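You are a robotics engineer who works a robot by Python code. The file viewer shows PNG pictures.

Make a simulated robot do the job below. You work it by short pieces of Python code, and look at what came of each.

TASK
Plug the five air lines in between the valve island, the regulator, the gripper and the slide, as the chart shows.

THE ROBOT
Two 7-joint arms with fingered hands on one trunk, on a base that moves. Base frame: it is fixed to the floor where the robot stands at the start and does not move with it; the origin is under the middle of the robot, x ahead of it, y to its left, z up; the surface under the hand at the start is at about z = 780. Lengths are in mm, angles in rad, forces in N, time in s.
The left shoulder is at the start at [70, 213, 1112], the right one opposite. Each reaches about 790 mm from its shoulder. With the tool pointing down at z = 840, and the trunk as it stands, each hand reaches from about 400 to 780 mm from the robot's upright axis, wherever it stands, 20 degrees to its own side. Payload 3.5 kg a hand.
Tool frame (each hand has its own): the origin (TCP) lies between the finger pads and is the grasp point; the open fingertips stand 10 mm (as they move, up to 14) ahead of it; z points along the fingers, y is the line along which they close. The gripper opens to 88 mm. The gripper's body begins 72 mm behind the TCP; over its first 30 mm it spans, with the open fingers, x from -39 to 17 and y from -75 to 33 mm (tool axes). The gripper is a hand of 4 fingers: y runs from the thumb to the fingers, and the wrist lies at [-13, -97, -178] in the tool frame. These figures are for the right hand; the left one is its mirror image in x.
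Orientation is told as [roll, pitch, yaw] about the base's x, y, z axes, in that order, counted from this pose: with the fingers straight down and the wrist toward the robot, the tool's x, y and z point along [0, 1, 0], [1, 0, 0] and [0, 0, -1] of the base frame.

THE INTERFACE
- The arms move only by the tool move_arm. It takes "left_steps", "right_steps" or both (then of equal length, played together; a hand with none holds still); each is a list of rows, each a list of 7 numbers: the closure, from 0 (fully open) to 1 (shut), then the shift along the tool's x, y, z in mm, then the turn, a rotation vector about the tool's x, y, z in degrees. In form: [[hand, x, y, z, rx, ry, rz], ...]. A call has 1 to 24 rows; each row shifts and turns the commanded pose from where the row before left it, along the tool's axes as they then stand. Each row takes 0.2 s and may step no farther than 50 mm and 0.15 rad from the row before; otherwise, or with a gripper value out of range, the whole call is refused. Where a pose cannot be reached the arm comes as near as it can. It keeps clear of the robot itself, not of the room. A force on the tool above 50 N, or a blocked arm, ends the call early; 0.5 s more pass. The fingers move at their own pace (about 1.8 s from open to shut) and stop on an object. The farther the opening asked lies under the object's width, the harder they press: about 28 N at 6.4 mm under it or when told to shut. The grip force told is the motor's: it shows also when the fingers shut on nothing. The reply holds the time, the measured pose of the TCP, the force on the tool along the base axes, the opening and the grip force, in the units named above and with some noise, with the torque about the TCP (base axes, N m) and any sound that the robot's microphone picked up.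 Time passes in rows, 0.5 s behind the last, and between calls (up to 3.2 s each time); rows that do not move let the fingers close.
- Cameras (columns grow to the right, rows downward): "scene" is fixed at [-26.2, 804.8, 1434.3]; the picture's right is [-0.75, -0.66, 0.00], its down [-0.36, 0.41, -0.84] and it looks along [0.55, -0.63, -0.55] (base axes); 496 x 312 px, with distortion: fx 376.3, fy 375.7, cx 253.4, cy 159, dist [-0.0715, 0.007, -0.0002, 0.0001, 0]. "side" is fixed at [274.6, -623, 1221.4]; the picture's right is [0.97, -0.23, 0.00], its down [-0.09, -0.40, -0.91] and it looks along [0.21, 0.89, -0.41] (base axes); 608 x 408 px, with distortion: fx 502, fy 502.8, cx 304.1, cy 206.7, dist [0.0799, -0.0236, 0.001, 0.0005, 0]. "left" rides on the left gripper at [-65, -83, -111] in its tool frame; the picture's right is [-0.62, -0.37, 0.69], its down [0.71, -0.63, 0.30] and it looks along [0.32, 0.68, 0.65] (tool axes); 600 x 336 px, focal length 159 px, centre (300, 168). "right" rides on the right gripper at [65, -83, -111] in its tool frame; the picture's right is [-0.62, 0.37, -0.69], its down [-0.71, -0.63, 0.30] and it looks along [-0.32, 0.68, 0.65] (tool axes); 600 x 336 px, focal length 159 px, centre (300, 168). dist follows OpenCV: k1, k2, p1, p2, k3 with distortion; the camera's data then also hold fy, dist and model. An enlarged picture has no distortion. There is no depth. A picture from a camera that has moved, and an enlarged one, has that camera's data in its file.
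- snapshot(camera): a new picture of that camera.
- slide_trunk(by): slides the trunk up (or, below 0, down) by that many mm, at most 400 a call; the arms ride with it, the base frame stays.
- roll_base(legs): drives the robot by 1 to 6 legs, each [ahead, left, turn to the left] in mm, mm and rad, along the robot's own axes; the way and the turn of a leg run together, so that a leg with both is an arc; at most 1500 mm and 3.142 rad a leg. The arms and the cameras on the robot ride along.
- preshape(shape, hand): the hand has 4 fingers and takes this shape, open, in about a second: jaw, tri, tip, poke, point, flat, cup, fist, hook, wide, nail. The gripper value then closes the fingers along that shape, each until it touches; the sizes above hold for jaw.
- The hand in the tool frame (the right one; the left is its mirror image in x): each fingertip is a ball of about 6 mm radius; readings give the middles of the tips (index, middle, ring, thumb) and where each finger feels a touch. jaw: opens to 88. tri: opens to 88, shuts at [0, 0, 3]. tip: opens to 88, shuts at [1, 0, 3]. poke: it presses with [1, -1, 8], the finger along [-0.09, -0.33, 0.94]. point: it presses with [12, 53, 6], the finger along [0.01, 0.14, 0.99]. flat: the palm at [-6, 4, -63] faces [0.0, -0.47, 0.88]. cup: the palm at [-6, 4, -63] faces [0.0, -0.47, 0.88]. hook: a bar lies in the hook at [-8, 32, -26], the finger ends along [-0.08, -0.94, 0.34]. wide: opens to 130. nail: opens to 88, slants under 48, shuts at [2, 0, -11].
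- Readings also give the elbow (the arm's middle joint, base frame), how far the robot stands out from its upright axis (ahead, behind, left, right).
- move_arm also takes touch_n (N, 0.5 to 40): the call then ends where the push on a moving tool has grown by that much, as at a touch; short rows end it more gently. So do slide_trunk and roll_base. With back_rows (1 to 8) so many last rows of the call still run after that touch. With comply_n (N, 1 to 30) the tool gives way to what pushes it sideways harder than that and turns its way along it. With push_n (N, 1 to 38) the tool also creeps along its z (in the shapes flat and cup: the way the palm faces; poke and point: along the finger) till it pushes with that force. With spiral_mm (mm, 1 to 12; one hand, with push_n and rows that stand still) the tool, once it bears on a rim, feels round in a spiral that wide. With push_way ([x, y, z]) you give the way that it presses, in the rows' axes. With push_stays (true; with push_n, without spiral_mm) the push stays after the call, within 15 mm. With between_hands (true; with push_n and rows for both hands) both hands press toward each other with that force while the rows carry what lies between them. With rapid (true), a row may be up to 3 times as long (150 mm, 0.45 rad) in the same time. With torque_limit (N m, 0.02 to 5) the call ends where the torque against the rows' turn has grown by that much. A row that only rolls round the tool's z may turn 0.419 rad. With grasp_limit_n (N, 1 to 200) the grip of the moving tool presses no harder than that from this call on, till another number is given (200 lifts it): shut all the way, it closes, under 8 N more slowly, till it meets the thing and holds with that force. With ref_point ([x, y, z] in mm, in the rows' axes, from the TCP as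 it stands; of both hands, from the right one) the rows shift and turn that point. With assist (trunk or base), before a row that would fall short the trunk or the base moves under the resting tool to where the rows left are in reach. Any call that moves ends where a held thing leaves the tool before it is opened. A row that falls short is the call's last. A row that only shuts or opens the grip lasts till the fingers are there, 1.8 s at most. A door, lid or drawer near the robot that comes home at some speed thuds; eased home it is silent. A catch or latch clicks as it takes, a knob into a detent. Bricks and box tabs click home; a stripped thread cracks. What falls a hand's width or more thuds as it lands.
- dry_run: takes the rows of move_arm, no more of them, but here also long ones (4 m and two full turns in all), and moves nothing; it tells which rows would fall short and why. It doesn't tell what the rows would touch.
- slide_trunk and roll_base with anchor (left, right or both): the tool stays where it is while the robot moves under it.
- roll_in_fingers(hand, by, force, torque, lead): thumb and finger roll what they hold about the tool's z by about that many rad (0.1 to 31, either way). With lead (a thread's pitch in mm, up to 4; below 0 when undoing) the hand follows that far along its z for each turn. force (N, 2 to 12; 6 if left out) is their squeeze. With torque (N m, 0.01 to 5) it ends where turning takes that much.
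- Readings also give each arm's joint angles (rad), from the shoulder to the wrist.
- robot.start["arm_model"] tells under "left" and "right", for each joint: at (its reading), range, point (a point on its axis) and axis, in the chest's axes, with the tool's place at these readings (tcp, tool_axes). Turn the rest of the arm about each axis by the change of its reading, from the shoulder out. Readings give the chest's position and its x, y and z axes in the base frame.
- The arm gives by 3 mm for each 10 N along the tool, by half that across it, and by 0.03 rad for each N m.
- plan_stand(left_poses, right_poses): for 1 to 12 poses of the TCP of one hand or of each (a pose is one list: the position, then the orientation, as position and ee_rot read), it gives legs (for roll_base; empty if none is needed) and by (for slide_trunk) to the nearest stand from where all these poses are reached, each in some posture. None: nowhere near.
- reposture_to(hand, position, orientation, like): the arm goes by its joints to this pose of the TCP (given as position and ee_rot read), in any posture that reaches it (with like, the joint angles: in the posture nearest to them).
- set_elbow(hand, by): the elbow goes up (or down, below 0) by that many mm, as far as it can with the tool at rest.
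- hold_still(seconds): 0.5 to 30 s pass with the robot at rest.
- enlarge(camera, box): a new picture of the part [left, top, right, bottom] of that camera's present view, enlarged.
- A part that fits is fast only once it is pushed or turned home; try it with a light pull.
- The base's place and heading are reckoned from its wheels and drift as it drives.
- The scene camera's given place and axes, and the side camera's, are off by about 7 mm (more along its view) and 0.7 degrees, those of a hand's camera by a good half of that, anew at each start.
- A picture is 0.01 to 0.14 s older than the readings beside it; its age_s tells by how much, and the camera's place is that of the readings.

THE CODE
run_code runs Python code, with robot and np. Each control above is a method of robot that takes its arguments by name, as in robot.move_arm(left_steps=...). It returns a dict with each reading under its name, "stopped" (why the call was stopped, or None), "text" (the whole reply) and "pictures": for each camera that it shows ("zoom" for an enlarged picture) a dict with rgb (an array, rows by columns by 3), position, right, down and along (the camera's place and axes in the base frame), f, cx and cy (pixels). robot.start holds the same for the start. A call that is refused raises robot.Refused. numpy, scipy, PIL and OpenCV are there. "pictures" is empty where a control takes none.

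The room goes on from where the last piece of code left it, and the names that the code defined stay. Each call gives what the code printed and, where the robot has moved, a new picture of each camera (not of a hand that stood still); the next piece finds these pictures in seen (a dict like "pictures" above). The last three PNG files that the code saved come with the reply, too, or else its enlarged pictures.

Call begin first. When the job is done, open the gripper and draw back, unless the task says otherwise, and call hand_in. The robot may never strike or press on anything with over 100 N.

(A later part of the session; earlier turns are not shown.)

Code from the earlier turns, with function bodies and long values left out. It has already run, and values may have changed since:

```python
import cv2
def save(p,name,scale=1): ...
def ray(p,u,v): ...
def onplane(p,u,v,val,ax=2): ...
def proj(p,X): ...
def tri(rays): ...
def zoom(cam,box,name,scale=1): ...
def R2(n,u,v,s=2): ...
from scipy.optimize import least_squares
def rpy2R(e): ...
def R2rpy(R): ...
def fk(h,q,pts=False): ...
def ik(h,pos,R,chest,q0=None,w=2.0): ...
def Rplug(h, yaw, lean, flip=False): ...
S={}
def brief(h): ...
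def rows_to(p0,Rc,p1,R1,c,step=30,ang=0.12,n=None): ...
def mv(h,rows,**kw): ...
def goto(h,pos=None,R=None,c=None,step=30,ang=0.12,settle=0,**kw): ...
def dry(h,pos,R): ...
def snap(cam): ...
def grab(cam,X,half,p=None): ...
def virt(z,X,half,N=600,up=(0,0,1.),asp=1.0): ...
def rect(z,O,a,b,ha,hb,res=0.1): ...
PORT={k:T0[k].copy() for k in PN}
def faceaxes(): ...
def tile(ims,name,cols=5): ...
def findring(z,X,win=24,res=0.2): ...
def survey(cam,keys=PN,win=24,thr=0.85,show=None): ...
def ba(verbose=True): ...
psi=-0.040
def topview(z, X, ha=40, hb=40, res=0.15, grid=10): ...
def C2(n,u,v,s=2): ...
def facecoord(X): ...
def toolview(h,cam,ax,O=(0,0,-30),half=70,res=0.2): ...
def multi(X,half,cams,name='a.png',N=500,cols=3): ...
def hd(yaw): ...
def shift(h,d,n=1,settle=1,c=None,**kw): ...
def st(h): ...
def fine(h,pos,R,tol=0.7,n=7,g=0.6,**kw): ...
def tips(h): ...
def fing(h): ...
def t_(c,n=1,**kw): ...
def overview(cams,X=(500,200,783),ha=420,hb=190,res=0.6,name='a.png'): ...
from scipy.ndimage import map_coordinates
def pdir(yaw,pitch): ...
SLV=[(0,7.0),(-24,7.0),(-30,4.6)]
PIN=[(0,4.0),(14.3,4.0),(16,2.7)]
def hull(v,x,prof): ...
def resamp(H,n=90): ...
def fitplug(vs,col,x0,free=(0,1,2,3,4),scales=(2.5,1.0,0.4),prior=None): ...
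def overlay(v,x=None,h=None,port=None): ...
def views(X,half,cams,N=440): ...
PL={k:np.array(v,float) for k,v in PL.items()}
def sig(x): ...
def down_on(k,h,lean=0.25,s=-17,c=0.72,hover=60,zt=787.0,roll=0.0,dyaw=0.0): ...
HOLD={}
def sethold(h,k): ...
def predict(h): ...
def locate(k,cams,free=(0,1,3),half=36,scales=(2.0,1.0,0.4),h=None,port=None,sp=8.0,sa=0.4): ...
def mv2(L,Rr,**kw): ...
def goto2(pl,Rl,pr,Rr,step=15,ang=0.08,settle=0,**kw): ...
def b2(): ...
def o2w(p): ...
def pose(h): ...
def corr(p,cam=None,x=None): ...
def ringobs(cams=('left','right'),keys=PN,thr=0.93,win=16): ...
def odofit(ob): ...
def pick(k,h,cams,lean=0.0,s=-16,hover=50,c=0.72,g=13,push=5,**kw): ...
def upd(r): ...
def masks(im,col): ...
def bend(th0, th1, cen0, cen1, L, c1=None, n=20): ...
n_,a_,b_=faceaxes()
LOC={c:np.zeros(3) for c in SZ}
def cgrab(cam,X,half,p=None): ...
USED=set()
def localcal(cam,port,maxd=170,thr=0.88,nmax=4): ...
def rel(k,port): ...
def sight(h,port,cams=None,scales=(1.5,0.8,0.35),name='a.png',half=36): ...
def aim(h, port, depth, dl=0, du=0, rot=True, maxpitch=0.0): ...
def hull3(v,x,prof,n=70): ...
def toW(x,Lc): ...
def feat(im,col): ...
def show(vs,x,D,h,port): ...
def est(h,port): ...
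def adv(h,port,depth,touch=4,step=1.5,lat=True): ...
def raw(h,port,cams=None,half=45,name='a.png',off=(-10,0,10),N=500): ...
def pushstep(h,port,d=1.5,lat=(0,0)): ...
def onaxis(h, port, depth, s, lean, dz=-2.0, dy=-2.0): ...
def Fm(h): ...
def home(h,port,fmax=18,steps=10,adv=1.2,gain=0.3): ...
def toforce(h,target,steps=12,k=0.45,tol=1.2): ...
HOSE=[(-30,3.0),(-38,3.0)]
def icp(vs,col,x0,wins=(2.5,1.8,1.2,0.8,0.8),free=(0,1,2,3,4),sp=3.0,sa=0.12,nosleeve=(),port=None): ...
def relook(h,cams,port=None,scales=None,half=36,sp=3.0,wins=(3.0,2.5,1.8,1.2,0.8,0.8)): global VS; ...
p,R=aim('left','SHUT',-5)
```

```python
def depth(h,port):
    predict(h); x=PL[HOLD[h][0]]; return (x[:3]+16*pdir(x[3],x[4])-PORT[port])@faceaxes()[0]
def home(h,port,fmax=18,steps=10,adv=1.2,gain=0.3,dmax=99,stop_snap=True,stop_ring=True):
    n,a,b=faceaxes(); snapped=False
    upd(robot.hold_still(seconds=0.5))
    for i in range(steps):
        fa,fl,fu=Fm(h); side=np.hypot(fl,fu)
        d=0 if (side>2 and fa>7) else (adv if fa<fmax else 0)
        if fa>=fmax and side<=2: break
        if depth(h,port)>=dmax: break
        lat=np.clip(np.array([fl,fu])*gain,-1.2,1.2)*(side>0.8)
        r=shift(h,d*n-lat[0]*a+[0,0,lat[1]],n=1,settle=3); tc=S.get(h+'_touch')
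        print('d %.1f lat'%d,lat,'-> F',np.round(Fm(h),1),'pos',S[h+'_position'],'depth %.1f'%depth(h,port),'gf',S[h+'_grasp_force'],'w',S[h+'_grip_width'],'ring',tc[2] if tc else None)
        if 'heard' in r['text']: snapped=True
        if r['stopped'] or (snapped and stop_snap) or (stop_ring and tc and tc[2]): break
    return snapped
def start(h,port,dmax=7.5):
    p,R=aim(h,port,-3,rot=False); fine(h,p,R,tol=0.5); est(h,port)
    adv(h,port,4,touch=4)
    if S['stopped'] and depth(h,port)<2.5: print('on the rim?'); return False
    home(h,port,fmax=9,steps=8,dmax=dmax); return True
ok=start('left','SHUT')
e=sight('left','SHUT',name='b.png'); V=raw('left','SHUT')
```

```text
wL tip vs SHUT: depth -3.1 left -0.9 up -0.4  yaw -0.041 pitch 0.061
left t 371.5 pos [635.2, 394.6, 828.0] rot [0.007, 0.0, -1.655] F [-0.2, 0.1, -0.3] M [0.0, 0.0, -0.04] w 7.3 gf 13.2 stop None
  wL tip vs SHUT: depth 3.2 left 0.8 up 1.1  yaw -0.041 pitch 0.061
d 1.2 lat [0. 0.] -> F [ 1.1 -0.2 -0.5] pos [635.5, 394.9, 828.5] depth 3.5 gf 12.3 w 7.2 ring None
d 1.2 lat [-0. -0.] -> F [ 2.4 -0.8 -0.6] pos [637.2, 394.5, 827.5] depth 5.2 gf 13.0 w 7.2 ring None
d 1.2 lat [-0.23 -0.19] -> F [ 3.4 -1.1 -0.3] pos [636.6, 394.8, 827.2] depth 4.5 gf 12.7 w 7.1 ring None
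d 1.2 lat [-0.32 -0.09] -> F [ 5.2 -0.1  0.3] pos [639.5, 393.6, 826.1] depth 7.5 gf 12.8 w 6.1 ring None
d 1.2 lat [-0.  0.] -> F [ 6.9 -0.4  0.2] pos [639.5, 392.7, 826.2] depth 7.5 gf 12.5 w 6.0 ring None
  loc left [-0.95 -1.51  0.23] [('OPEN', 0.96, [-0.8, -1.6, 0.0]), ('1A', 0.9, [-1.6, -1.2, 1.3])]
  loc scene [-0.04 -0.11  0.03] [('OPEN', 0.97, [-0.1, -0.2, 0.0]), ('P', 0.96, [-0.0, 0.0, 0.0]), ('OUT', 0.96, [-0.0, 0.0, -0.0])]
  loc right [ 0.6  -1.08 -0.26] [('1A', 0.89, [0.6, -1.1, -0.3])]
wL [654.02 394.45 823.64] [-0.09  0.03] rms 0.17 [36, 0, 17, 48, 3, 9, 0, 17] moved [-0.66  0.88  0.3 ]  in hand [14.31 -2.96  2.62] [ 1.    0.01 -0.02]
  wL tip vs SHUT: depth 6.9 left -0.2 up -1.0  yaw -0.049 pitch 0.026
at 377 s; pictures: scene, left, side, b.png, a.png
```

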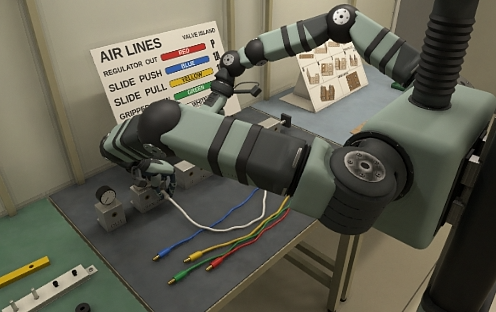

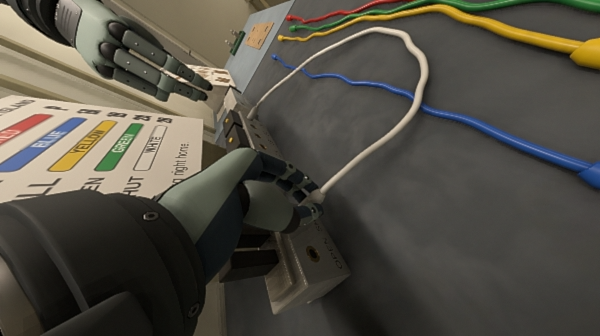

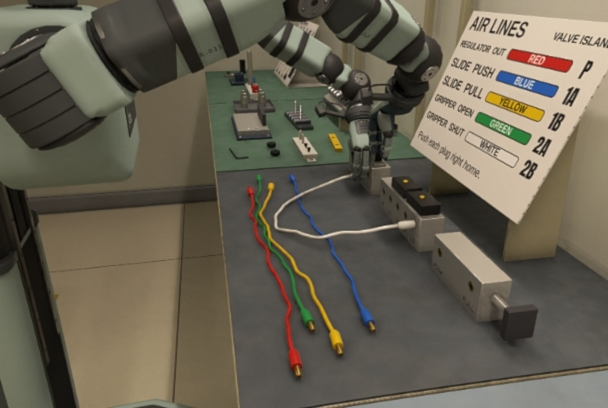

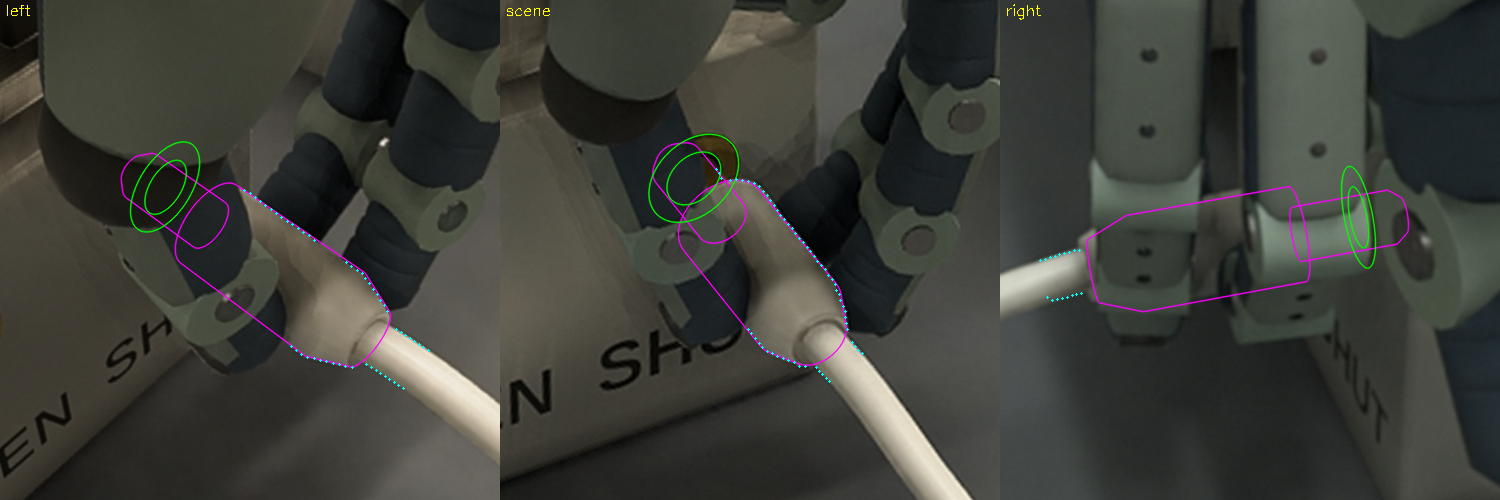

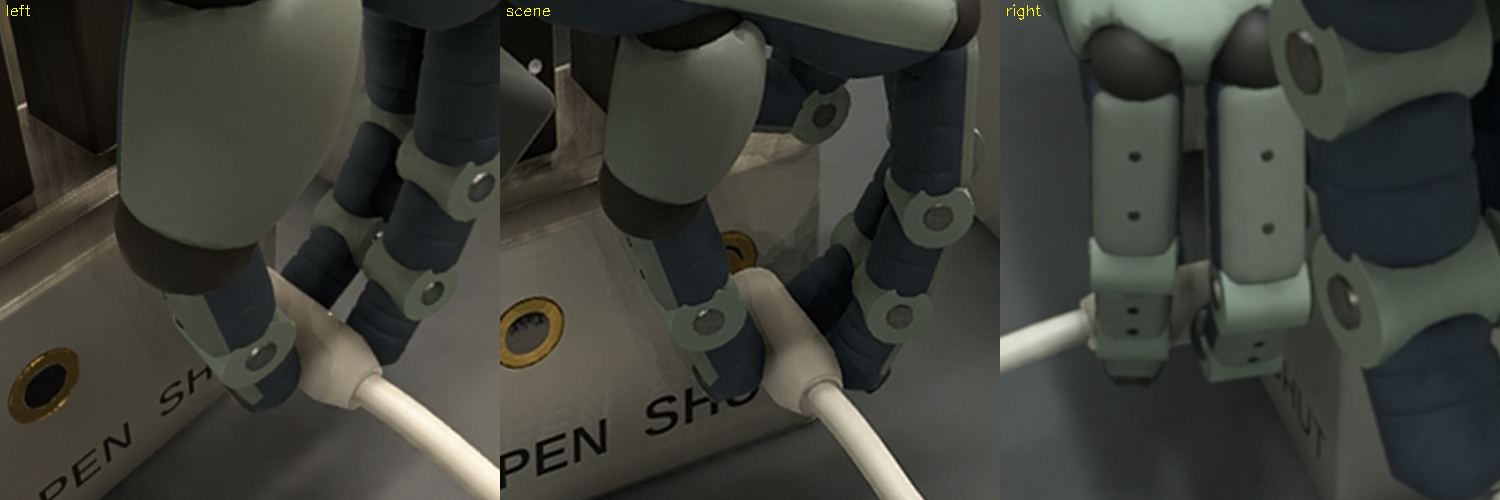

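```python
def regrip(h,port,dep,lean=0.35,s=-17.5,c=0.76):
    k=HOLD[h][0]
    toforce(h,0.5,steps=5); 
    mv(h,[[c,0,0,0,0,0,0]]*5); brief(h); fing(h)
    p,R=onaxis(h,port,dep,s,lean,dz=-1.8,dy=-1.0)
    goto(h,p,R,step=3,ang=0.05,touch_n=4); fine(h,p,R,n=4); brief(h)
    mv(h,[[1,0,0,0,0,0,0]]*6,grasp_limit_n=8); mv(h,[[1,0,0,0,0,0,0]]*4,grasp_limit_n=15); brief(h); fing(h)
    PL[k]=np.r_[PORT[port]+(dep-16)*faceaxes()[0],psi,0]; sethold(h,k)
    shift(h,[0,0,1.5],settle=2)
home('left','SHUT',fmax=9,steps=4,dmax=8.3)
d=depth('left','SHUT'); regrip('left','SHUT',d)
V=raw('left','SHUT',name='b.png',cams=['left','scene','side'])
sn=home('left','SHUT',fmax=17,steps=16); print('snap',sn)
V=raw('left','SHUT',cams=['left','scene','side'])
```

```text
d 1.2 lat [-0.  0.] -> F [ 6.  -0.1  0.7] pos [640.3, 393.3, 828.1] depth 7.6 gf 12.6 w 6.0 ring None
d 1.2 lat [-0.  0.] -> F [ 6.7 -0.7  0.5] pos [640.8, 393.5, 828.2] depth 8.1 gf 13.3 w 6.0 ring None
d 1.2 lat [-0.21  0.15] -> F [ 6.6 -0.6  0.9] pos [643.4, 393.2, 828.7] depth 10.7 gf 12.7 w 6.0 ring None
force [ 0.2 -0.5  0. ] pos [641.3, 394.5, 829.3]
left t 383.7 pos [640.9, 394.3, 829.2] rot [0.004, -0.002, -1.654] F [0.0, 0.2, -0.3] M [0.01, -0.04, 0.0] w 19.7 gf 0.1 stop None
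  tips [[-8.7, 15.9, 3.8], [7.8, 16.0, 3.0], [21.7, -5.6, -47.4], [0.4, -16.9, 3.4]] touch None
left t 386.5 pos [639.7, 393.4, 826.6] rot [0.348, 0.001, -1.607] F [0.1, 0.0, 0.0] M [0.01, 0.01, 0.0] w 19.7 gf 0.0 stop None
left t 389.5 pos [639.5, 393.5, 826.6] rot [0.348, 0.001, -1.607] F [-1.0, -0.4, 0.1] M [0.0, 0.0, 0.04] w 5.1 gf 10.4 stop None
  tips [[-8.5, 8.5, 3.6], [7.6, 8.9, 3.1], [20.6, -3.3, -55.1], [0.0, -12.4, 3.3]] touch [[-7.1, 4.7, 3.3], [8.1, 5.1, 3.1], None, [0.0, -7.4, 2.9]]
d 1.2 lat [ 0. -0.] -> F [ 1.8 -0.6 -0.7] pos [639.3, 394.0, 827.9] depth 10.5 gf 10.4 w 5.3 ring None
d 1.2 lat [-0.19 -0.2 ] -> F [ 4.1 -0.9 -2.1] pos [639.4, 393.7, 828.0] depth 10.6 gf 14.8 w 6.1 ring None
d 1.2 lat [-0.27 -0.62] -> F [ 5.4 -0.5 -0.6] pos [640.5, 392.9, 828.0] depth 11.8 gf 15.2 w 5.4 ring None
d 1.2 lat [-0.15 -0.2 ] -> F [ 7.6 -0.6  0.3] pos [639.6, 392.4, 827.6] depth 10.9 gf 15.4 w 5.3 ring None
d 1.2 lat [-0.  0.] -> F [ 7.7 -0.3  0.4] pos [641.9, 392.5, 827.2] depth 13.2 gf 15.0 w 5.8 ring None
d 1.2 lat [-0.  0.] -> F [8.8 0.5 0.5] pos [642.5, 393.3, 827.2] depth 13.7 gf 15.0 w 5.9 ring None
d 1.2 lat [0. 0.] -> F [10.5 -0.2  0.6] pos [642.5, 393.5, 827.6] depth 13.7 gf 15.1 w 5.9 ring None
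d 1.2 lat [-0.  0.] -> F [11.3  0.3  0.5] pos [643.6, 393.4, 826.3] depth 14.8 gf 15.0 w 6.4 ring None
d 1.2 lat [0. 0.] -> F [13.2 -0.4  1.1] pos [644.8, 393.9, 825.4] depth 16.0 gf 15.3 w 6.4 ring None
d 1.2 lat [-0.11  0.33] -> F [13.5  0.1  0.5] pos [645.0, 394.0, 825.7] depth 16.2 gf 14.9 w 6.0 ring None
  >> heard: snap
d 1.2 lat [0. 0.] -> F [10.9  0.2 -0.1] pos [647.7, 392.0, 826.8] depth 19.0 gf 15.0 w 5.6 ring None
snap True
at 401 s; pictures: scene, left, side, b.png, a.png
```

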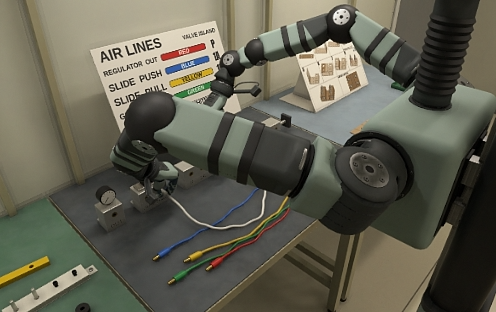

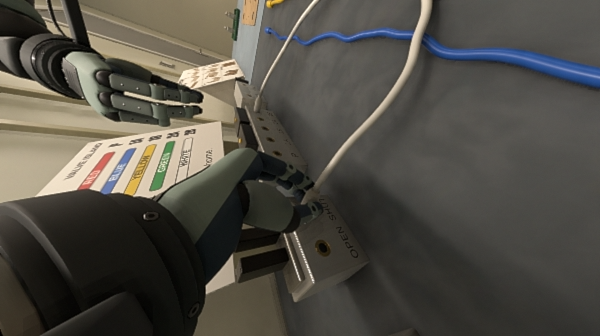

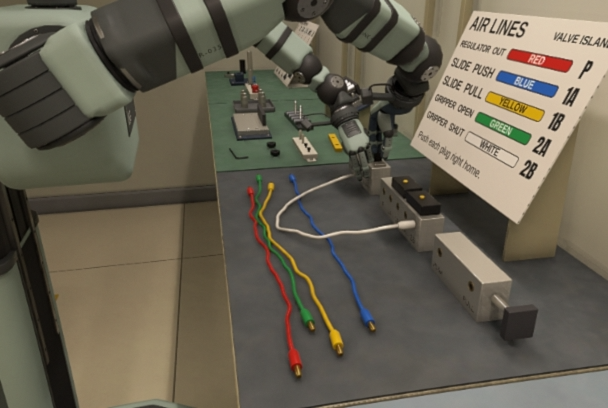

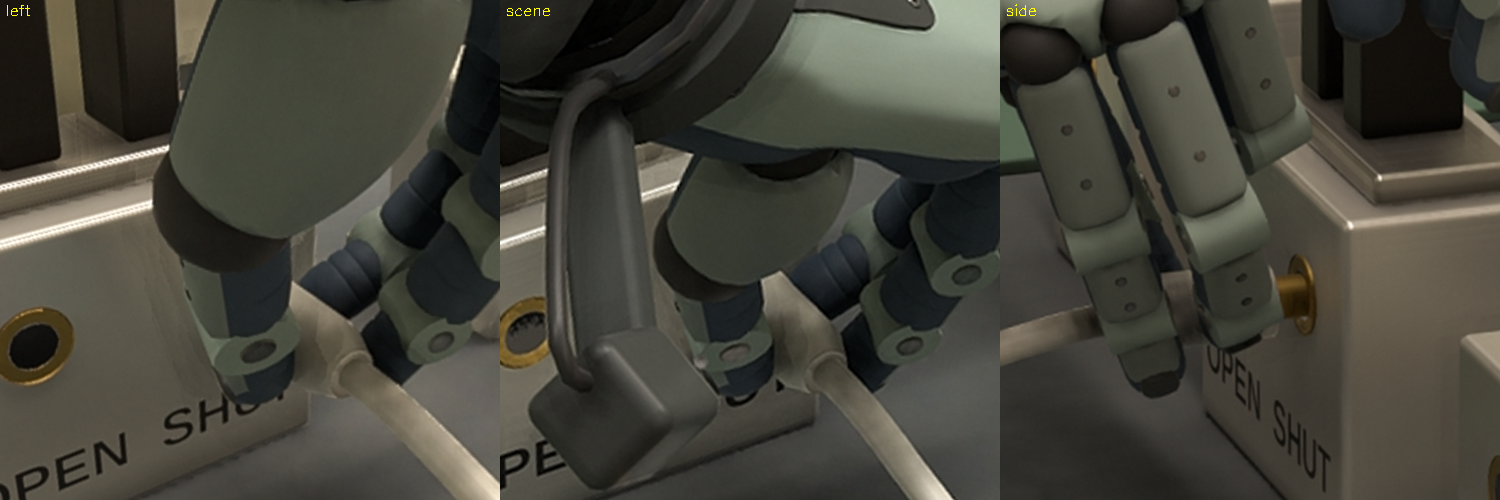

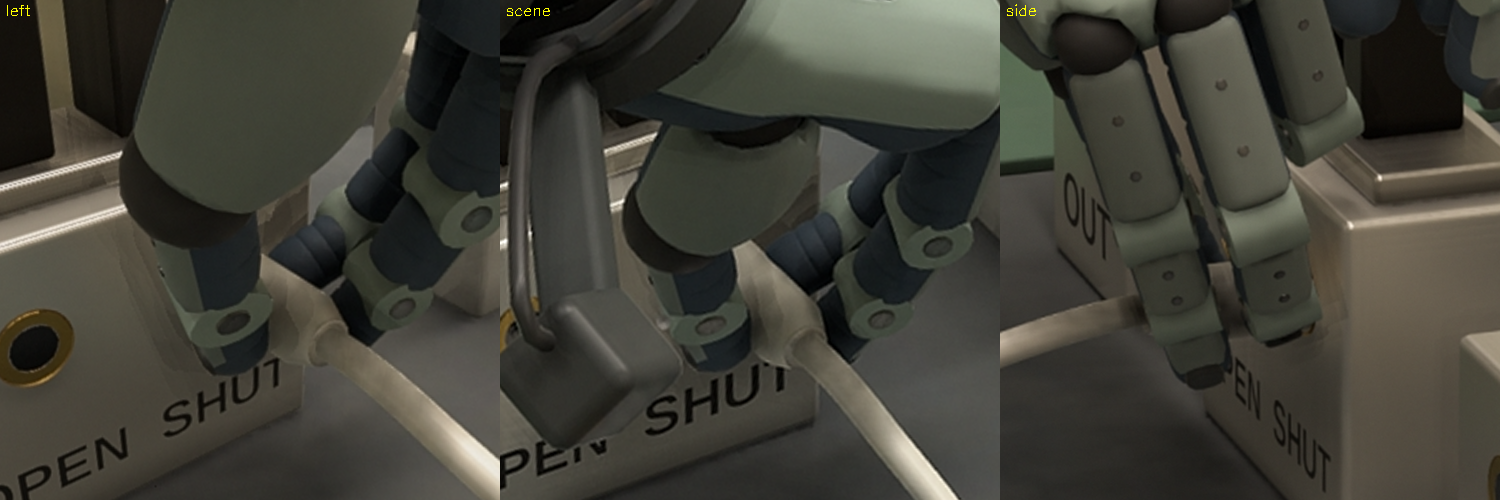

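```python
def finish(h,port,pull=-5.5):
    n,a,b=faceaxes()
    toforce(h,13.5,steps=3); toforce(h,pull,steps=14); toforce(h,5); toforce(h,0)
    mv(h,[[0.76,0,0,0,0,0,0]]*5); brief(h); fing(h); USED.add(port)
    p,R=pose(h); r=goto(h,p-5*n+[0,0,14],R,step=4,touch_n=4)
    if not r['stopped']: goto(h,p-25*n+[0,0,55],R,step=8)
    brief(h)
finish('left','SHUT')
V=raw('left','SHUT',cams=['left','scene','side'])
goto2([520,520,930],Rplug('left',1.0,0),[500,-60,930],Rplug('right',-1.0,0),step=25,ang=0.12,settle=1); b2()
overview(['side','scene'],name='b.png')
```

```text
force [13.9  0.4  0.3] pos [649.2, 392.3, 825.9]
force [-4.6  1.4 -0.1] pos [643.1, 394.5, 826.3]
force [ 4.9 -1.1  0.3] pos [645.4, 394.4, 825.7]
force [-0.6 -0.3 -0.3] pos [644.4, 393.9, 825.0]
left t 414.2 pos [643.9, 394.4, 825.1] rot [0.349, 0.003, -1.609] F [0.5, -0.6, -0.1] M [-0.02, 0.01, 0.0] w 22.2 gf 0.0 stop None
  tips [[-7.5, 16.5, 2.9], [8.4, 16.9, 2.7], [21.3, -5.9, -47.5], [-0.2, -17.4, 2.2]] touch None
left t 417.0 pos [617.2, 395.0, 882.6] rot [0.349, 0.003, -1.609] F [-0.3, -0.3, -0.5] M [0.0, -0.01, 0.03] w 22.2 gf 0.0 stop None
left t 420.3 pos [521.9, 521.3, 925.6] rot [-0.001, -0.002, -0.57] F [-0.6, -0.1, 0.9] M [0.0, 0.04, 0.0] w 22.2 gf 0.0 stop None
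right t 420.3 pos [500.8, -61.1, 928.6] rot [0.005, 0.004, 0.569] F [0.1, -0.2, 0.8] M [0.02, 0.0, 0.0] w 22.4 gf 0.2 stop None
at 420 s; pictures: scene, right, left, side, a.png, b.png
```

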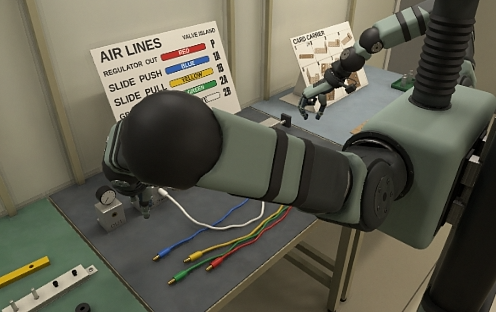

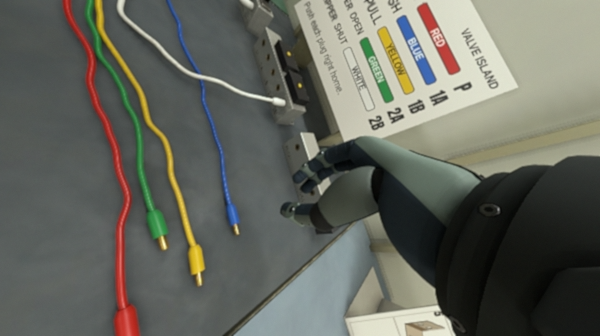

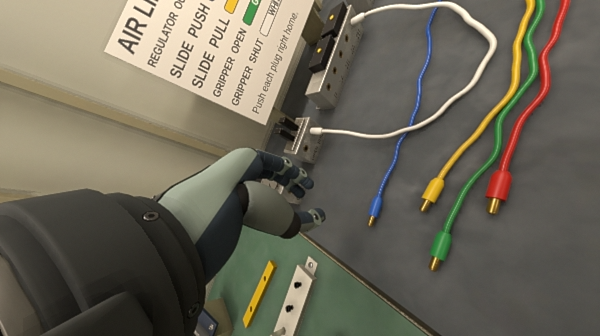

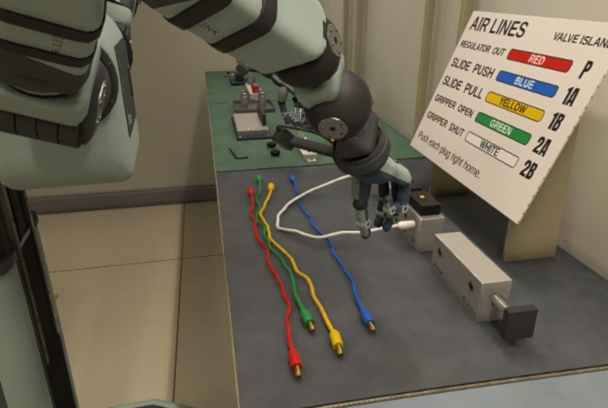

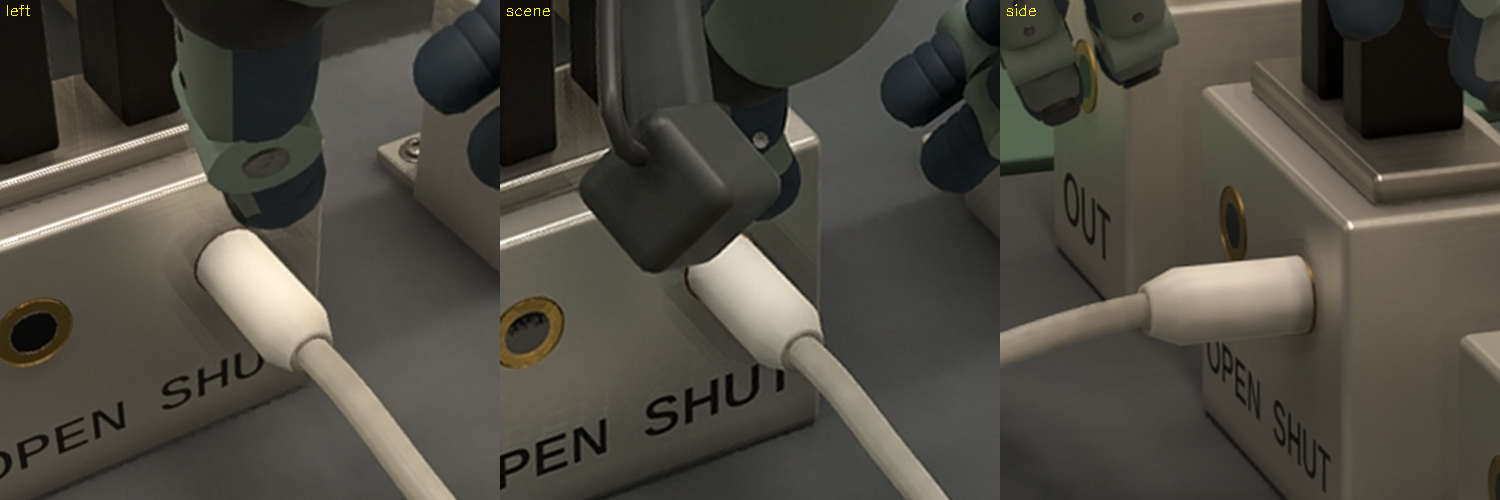

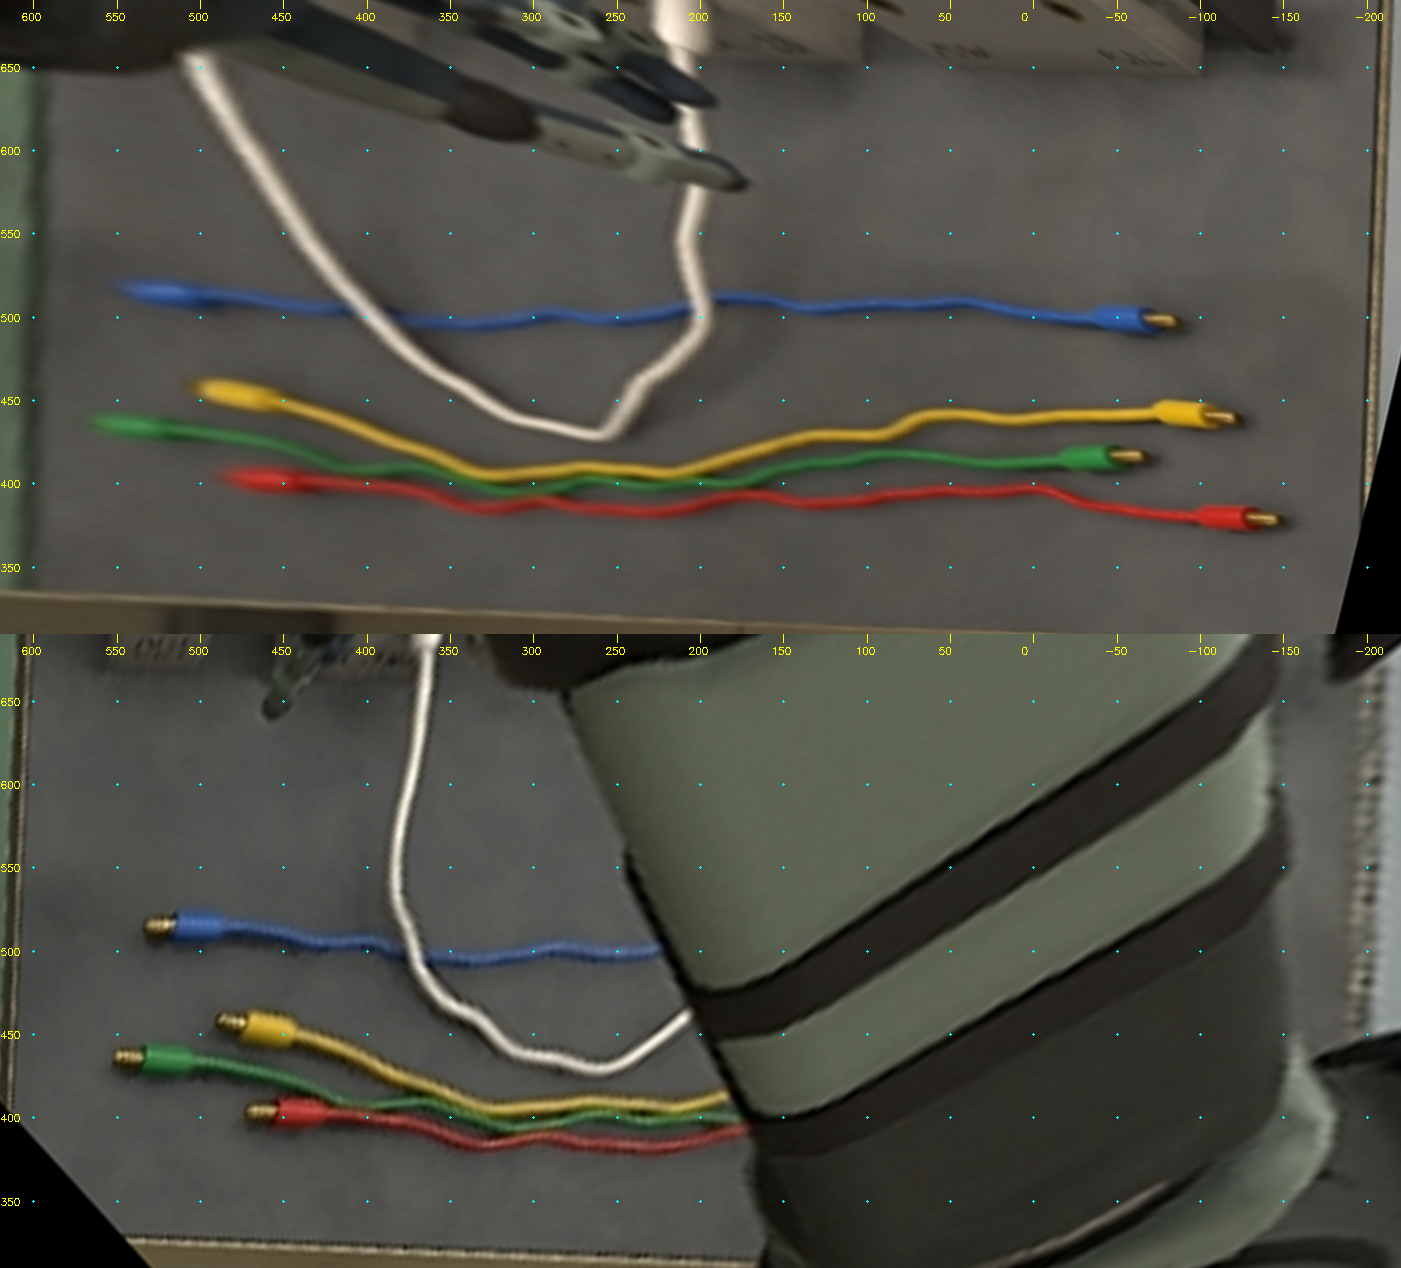

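```python
def chk(h,pos,yaw,lean,cz,bx=None,by=None):
    c=np.array(S['chest position']); c[2]=cz
    if bx is not None: c[0]=bx
    if by is not None: c[1]=by
    q,e,mg=ik(h,np.array(pos,float),Rplug(h,yaw,lean),c,S[h+'_joint angles'],w=0.5); return '%s e%.0f m%.2f'%(np.round(q,1),e,mg)
for cz in [1111,1190,1260]:
    print(cz)
    for h,pos,yaw in [('right',[390,-60,880],-1.6),('left',[410,503,880],1.53),('right',[415,-40,790],-1.57),('left',[433,520,790],1.53),('right',[377,-122,790],-1.6),('left',[401,442,790],1.53),('right',[600,24,830],0),('left',[610,249,830],-0.04),('left',[634,249,828],-0.04),('left',[632,209,828],-0.04),('right',[622,-75,828],0)]:
        print('  ',h,pos,chk(h,pos,yaw,0,cz))
goto2([490,480,880],Rplug('left',1.2,0),[470,-60,880],Rplug('right',-1.2,0),step=25,settle=1)
for c in('left','right'): LOC[c]=np.zeros(3)
ims=locate('bL',['left','scene'])+locate('bR',['right','side']); tile(ims,'a.png',4)
```

```text
1111
   right [390, -60, 880] [ 2.7  0.3 -0.3  2.5 -0.2  0.3 -0.5] e47 m0.00
   left [410, 503, 880] [ 2.3 -0.  -1.   2.5 -1.1  0.4 -0.8] e14 m0.00
   right [415, -40, 790] [ 1.9  1.1  0.7  2.5  0.8  1.  -0.5] e1 m0.00
   left [433, 520, 790] [ 2.2  0.4 -0.5  2.3 -0.7  0.6 -0.9] e0 m0.17
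   right [377, -122, 790] [ 2.3  0.7 -0.6  2.5 -0.7  0.7 -1.3] e2 m0.00
   left [401, 442, 790] [ 2.1  0.1 -0.5  2.5 -0.9  0.9 -0.9] e7 m0.00
   right [600, 24, 830] [ 2.   0.4  0.2  1.3 -0.4 -0.8 -1.5] e0 m0.76
   left [610, 249, 830] [ 1.9  0.3  0.6  1.3  0.  -0.7 -1.6] e0 m0.66
   left [634, 249, 828] [ 1.8  0.2  0.6  1.1 -0.  -0.8 -1.6] e0 m0.61
   left [632, 209, 828] [ 1.8  0.1  0.7  1.1  0.1 -0.8 -1.6] e0 m0.55
   right [622, -75, 828] [ 1.8  0.5  0.1  1.  -0.6 -1.  -1.5] e0 m0.85
1190
   right [390, -60, 880] [ 2.3  0.7 -0.1  2.5 -0.1  0.8 -0.7] e21 m0.00
   left [410, 503, 880] [ 2.2  0.5 -0.6  2.5 -0.8  0.7 -1. ] e0 m0.05
   right [415, -40, 790] [ 1.6  1.   0.5  2.3 -0.   1.  -1.2] e0 m0.20
   left [433, 520, 790] [ 1.6  1.4  0.7  2.2  0.1  0.6 -1.4] e0 m0.35
   right [377, -122, 790] [ 2.3  1.7 -0.   2.3 -0.   0.8 -1.7] e0 m0.20
   left [401, 442, 790] [ 1.8  0.7 -0.   2.3 -0.6  1.  -1.2] e0 m0.19
   right [600, 24, 830] [ 1.8  0.3  0.2  1.2 -0.5 -0.7 -1.6] e0 m0.74
   left [610, 249, 830] [ 1.7  0.2  0.6  1.1 -0.1 -0.7 -1.7] e0 m0.60
   left [634, 249, 828] [ 1.6  0.1  0.5  0.9 -0.1 -0.8 -1.6] e0 m0.55
   left [632, 209, 828] [ 1.6  0.1  0.6  0.9  0.  -0.8 -1.7] e0 m0.48
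   right [622, -75, 828] [ 1.6  0.5  0.3  0.8 -0.6 -1.  -1.5] e0 m0.76
1260
   right [390, -60, 880] [ 1.6  1.3  0.5  2.4 -0.1  1.  -1.4] e0 m0.10
   left [410, 503, 880] [ 1.5  1.5  0.8  2.3  0.1  0.7 -1.5] e0 m0.21
   right [415, -40, 790] [ 1.5  0.7  0.3  2.1 -0.4  1.  -1.1] e0 m0.44
   left [433, 520, 790] [ 2.8  2.1 -0.3  1.9  0.3  0.6 -2. ] e0 m0.20
   right [377, -122, 790] [ 2.5  2.  -0.3  2.1 -0.   0.7 -2. ] e0 m0.42
   left [401, 442, 790] [ 1.5  0.8  0.2  2.1 -0.6  1.  -1.3] e0 m0.43
   right [600, 24, 830] [ 1.5  0.3  0.3  0.9 -0.5 -0.7 -1.6] e0 m0.70
   left [610, 249, 830] [ 1.5  0.1  0.5  0.9 -0.2 -0.7 -1.7] e0 m0.53
   left [634, 249, 828] [ 1.3  0.1  0.6  0.6 -0.1 -0.9 -1.7] e0 m0.47
   left [632, 209, 828] [ 1.3 -0.   0.6  0.5 -0.1 -0.9 -1.7] e0 m0.38
   right [622, -75, 828] [ 1.3  0.4  0.6  0.5 -0.2 -1.1 -1.9] e0 m0.47
bL [510.65 518.67 787.  ] [1.53 0.  ] score 0.52
bR [495.24 -76.52 787.  ] [-1.6  0. ] score 0.69
at 422 s; pictures: scene, right, left, side, a.png
```

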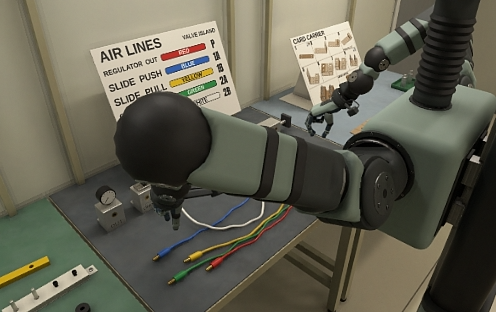

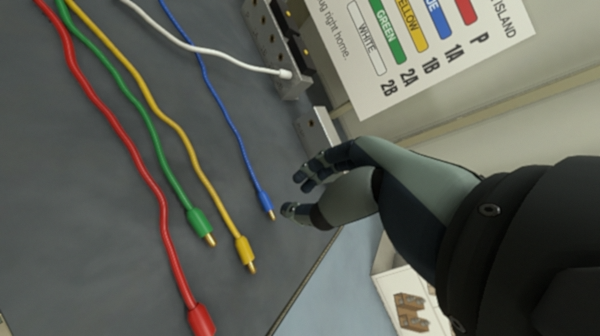

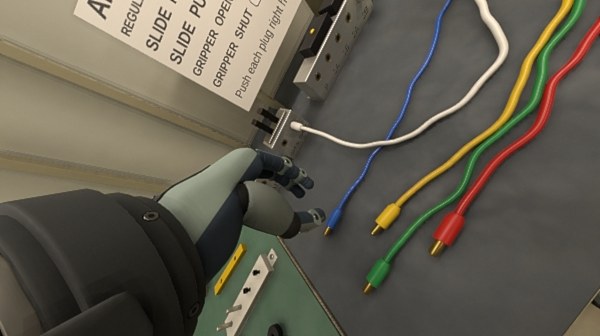

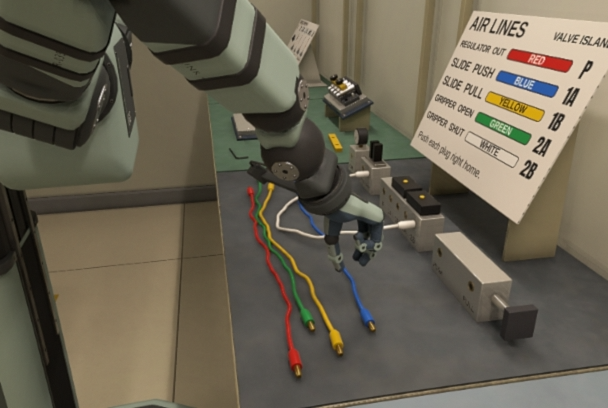

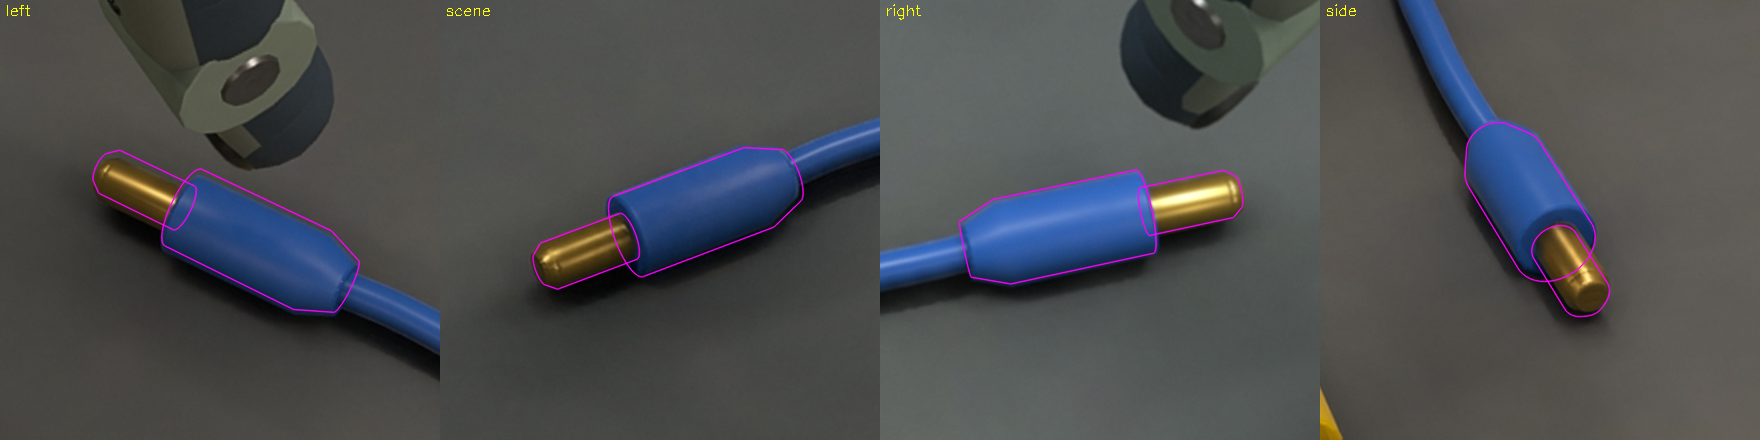

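```python
r=upd(robot.slide_trunk(by=135)); print(r['stopped'],S['chest position'])
goto2([490,480,880],Rplug('left',1.3,0),[470,-60,880],Rplug('right',-1.3,0),step=25,settle=1); st('left'); st('right')
ims=pick('bR','right',['right','side'])
ims+=locate('bL',['left','scene'],scales=(4,2,1,0.4)); tile(ims,'a.png',4)
```

```text
None [67.8, 196.5, 1247.0]
[488.7, 482.7, 881.7] [0.004, -0.001, -0.27] [66.5, 196.9, 1245.5] [62.4, 195.8, 0.004] [2.093, 0.967, 0.159, 2.114, -0.023, 0.475, -1.201]
[471.7, -62.3, 881.2] [0.0, 0.0, 0.277] [66.5, 196.9, 1245.5] [62.4, 195.8, 0.004] [2.037, 0.986, 0.241, 2.204, 0.017, 0.585, -1.204]
STOPPED: stopped in row 5 (right hand): the force on the tool changed by as much as was asked; the commanded pose now lies on the row's line, as far along as the tool got
right t 434.1 pos [496.3, -61.3, 790.8] rot [-0.003, 0.004, -0.033] F [-0.5, 1.0, 1.1] M [-0.01, 0.03, 0.01] w 25.2 gf 0.1 stop stopped in row 5 (right hand): the force on the tool changed by as much as was asked; the commanded pose now lies on the row's line, as far along as the tool got
aim [495.75 -60.52 790.  ]
  tips [[7.2, 18.0, 3.6], [-7.2, 17.8, 2.6], [-21.2, -6.7, -46.8], [-0.4, -19.2, 2.7]] touch [[9.6, 18.9, 10.0], None, None, [3.9, -22.8, 10.3]]
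[[514.51 -54.71 787.11]
 [513.84 -69.09 788.15]
 [477.09 -61.07 788.18]]
right t 435.3 pos [496.5, -61.1, 790.7] rot [-0.003, 0.007, -0.032] F [-0.7, 0.5, 4.4] M [0.03, 0.1, 0.05] w 25.1 gf 0.0 stop None
right t 436.5 pos [497.4, -61.3, 789.5] rot [-0.002, 0.002, -0.033] F [0.1, -0.5, 6.1] M [0.03, 0.02, 0.0] w 25.8 gf 0.0 stop None
right t 438.6 pos [497.0, -61.9, 790.9] rot [-0.002, 0.006, -0.032] F [0.0, -0.2, 7.0] M [0.01, 0.08, 0.0] w 6.7 gf 7.9 stop None
  tips [[7.9, 9.1, 2.6], [-8.0, 7.2, 2.9], [-21.3, -6.3, -50.6], [0.0, -13.2, 2.8]] touch [[6.8, 4.8, 3.2], [-7.4, 4.3, 3.3], None, [0.7, -11.6, 6.6]]
[[506.33 -54.3  788.23]
 [503.92 -70.13 787.97]
 [483.79 -61.48 788.18]]
right t 440.6 pos [497.0, -59.8, 802.9] rot [-0.004, 0.004, -0.032] F [0.4, 0.7, 0.6] M [0.01, 0.0, -0.02] w 6.4 gf 12.8 stop None
  tips [[7.9, 9.1, 2.6], [-8.3, 8.3, 3.4], [-20.6, -3.5, -54.4], [0.1, -11.5, 3.3]] touch [[7.5, 5.0, 4.1], [-8.0, 3.7, 3.3], None, [-0.9, -8.7, 4.0]]
bR [491.47 -76.59 801.15] [-1.64 -0.06] rms 0.23 [35, 0, 15, 40, 30, 0] moved [-2.02 -0.89 -0.33]  in hand [-16.95  -4.99   1.84] [-1.   -0.04  0.06]
bL [507.93 518.17 787.  ] [1.54 0.  ] score 0.73
at 441 s; pictures: scene, right, left, side, a.png
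```

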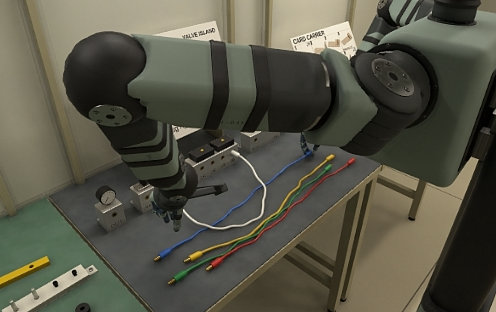

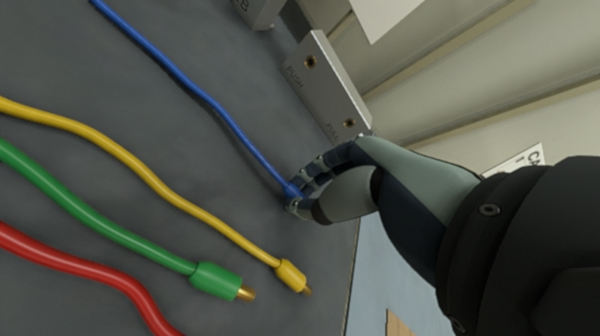

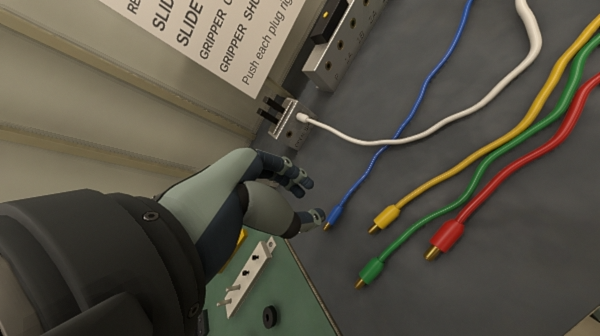

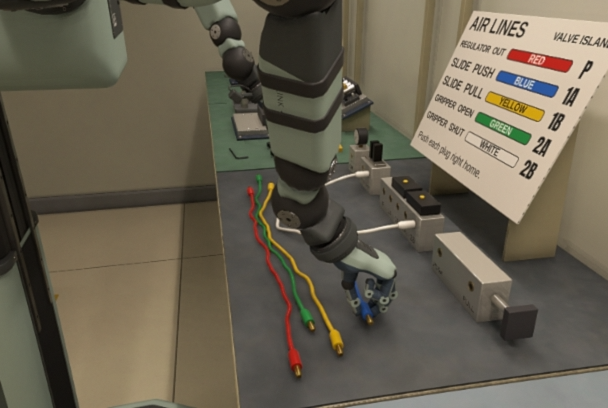

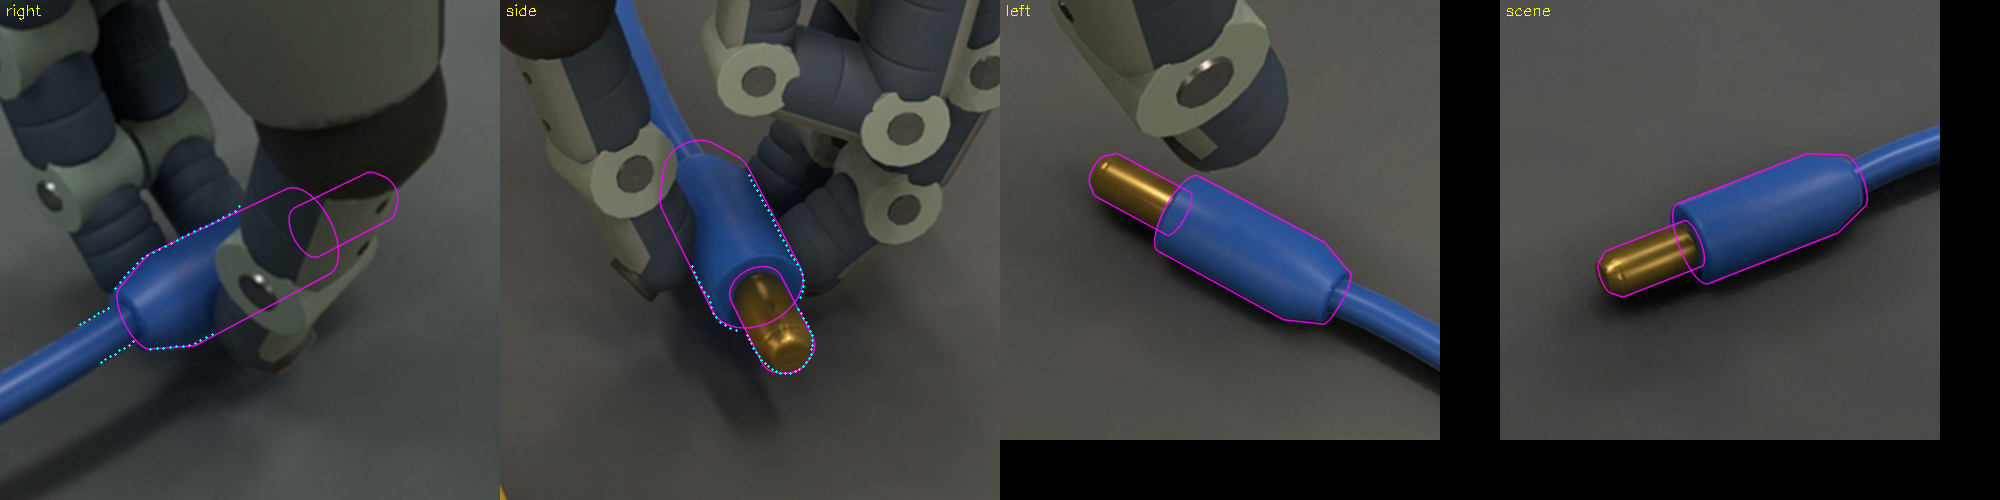

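```python
ims=pick('bL','left',['left','scene']); tile(ims,'a.png',4)
if S['left_grip_width']>3 and S['right_grip_width']>3:
    pl=pose('left')[0]; pr=pose('right')[0]; L=np.linalg.norm(pl-pr); print('L',L)
    u=hd(np.pi/2+psi); cen=(pl+pr)/2
    Rl=Rplug('left',psi+np.pi/2,0);Rr=Rplug('right',psi-np.pi/2,0)
    c1=np.array([490,cen[1],850]); r=goto2(c1+u*L/2,Rl,c1-u*L/2,Rr,step=6); b2()
    save(snap('scene'),'b.png',2)
    c1=np.array([420,cen[1],870]); r=goto2(c1+u*L/2,Rl,c1-u*L/2,Rr,step=6,settle=2); b2()
    save(snap('scene'),'c.png',2)
```

```text
STOPPED: stopped in row 7 (left hand): the force on the tool changed by as much as was asked; the commanded pose now lies on the row's line, as far along as the tool got
left t 448.5 pos [508.2, 503.2, 790.0] rot [0.004, 0.002, -0.03] F [0.0, 0.0, -0.3] M [-0.01, 0.01, 0.01] w 25.2 gf 0.0 stop stopped in row 7 (left hand): the force on the tool changed by as much as was asked; the commanded pose now lies on the row's line, as far along as the tool got
aim [507.51 502.18 790.  ]
  tips [[-7.0, 18.2, 3.1], [7.1, 17.8, 3.1], [21.3, -5.9, -47.5], [-0.4, -18.7, 2.1]] touch None
[[526.18 495.67 786.84]
 [526.2  509.78 786.89]
 [489.49 503.37 787.94]]
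left t 449.6 pos [508.3, 502.9, 789.8] rot [0.002, 0.002, -0.03] F [-1.0, -0.4, 4.7] M [-0.04, 0.03, 0.0] w 26.0 gf 0.0 stop None
left t 451.8 pos [508.2, 501.8, 790.2] rot [0.002, 0.002, -0.03] F [-0.1, 0.1, 4.6] M [-0.04, 0.1, 0.01] w 5.5 gf 8.1 stop None
  tips [[-6.4, 7.7, 3.1], [6.6, 6.3, 3.0], [21.3, -6.2, -52.6], [0.1, -13.1, 3.2]] touch [[-4.8, 4.0, 3.2], [6.4, 3.3, 3.1], None, [-0.5, -12.2, 6.0]]
[[515.7  495.18 787.07]
 [514.69 508.21 787.2 ]
 [495.1  502.3  787.03]]
left t 453.9 pos [507.8, 503.2, 804.3] rot [0.002, 0.002, -0.03] F [-0.5, 0.2, -0.5] M [0.01, 0.02, 0.0] w 5.7 gf 13.4 stop None
  tips [[-6.8, 6.4, 3.1], [6.6, 6.3, 3.0], [20.7, -2.4, -55.6], [0.1, -13.1, 3.2]] touch [[-5.9, 3.9, 2.6], [6.8, 3.1, 3.3], None, [0.0, -9.6, 3.3]]
bL [502.08 520.38 801.81] [1.61 0.02] rms 0.18 [35, 2, 18, 43, 41, 0] moved [-3.2   1.1  -1.03]  in hand [17.   -6.23  2.54] [ 1.   -0.07 -0.02]
L 563.1055762465863
left t 456.2 pos [501.5, 501.1, 849.3] rot [-0.003, -0.003, -0.041] F [0.2, -1.0, -0.7] M [0.01, 0.0, 0.01] w 5.7 gf 12.7 stop None
right t 456.2 pos [478.5, -60.1, 849.4] rot [0.003, 0.001, -0.042] F [-0.6, 0.9, 0.3] M [0.01, 0.02, 0.02] w 6.0 gf 12.6 stop None
left t 459.7 pos [430.9, 501.6, 871.7] rot [0.003, 0.003, -0.038] F [-0.1, -0.6, 0.0] M [-0.03, -0.01, 0.0] w 5.7 gf 13.1 stop None
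right t 459.7 pos [408.9, -60.2, 869.4] rot [0.004, -0.001, -0.041] F [-0.6, 0.3, 0.1] M [0.02, -0.01, 0.0] w 6.1 gf 13.0 stop None
at 460 s; pictures: scene, right, left, side, a.png, b.png, c.png
```

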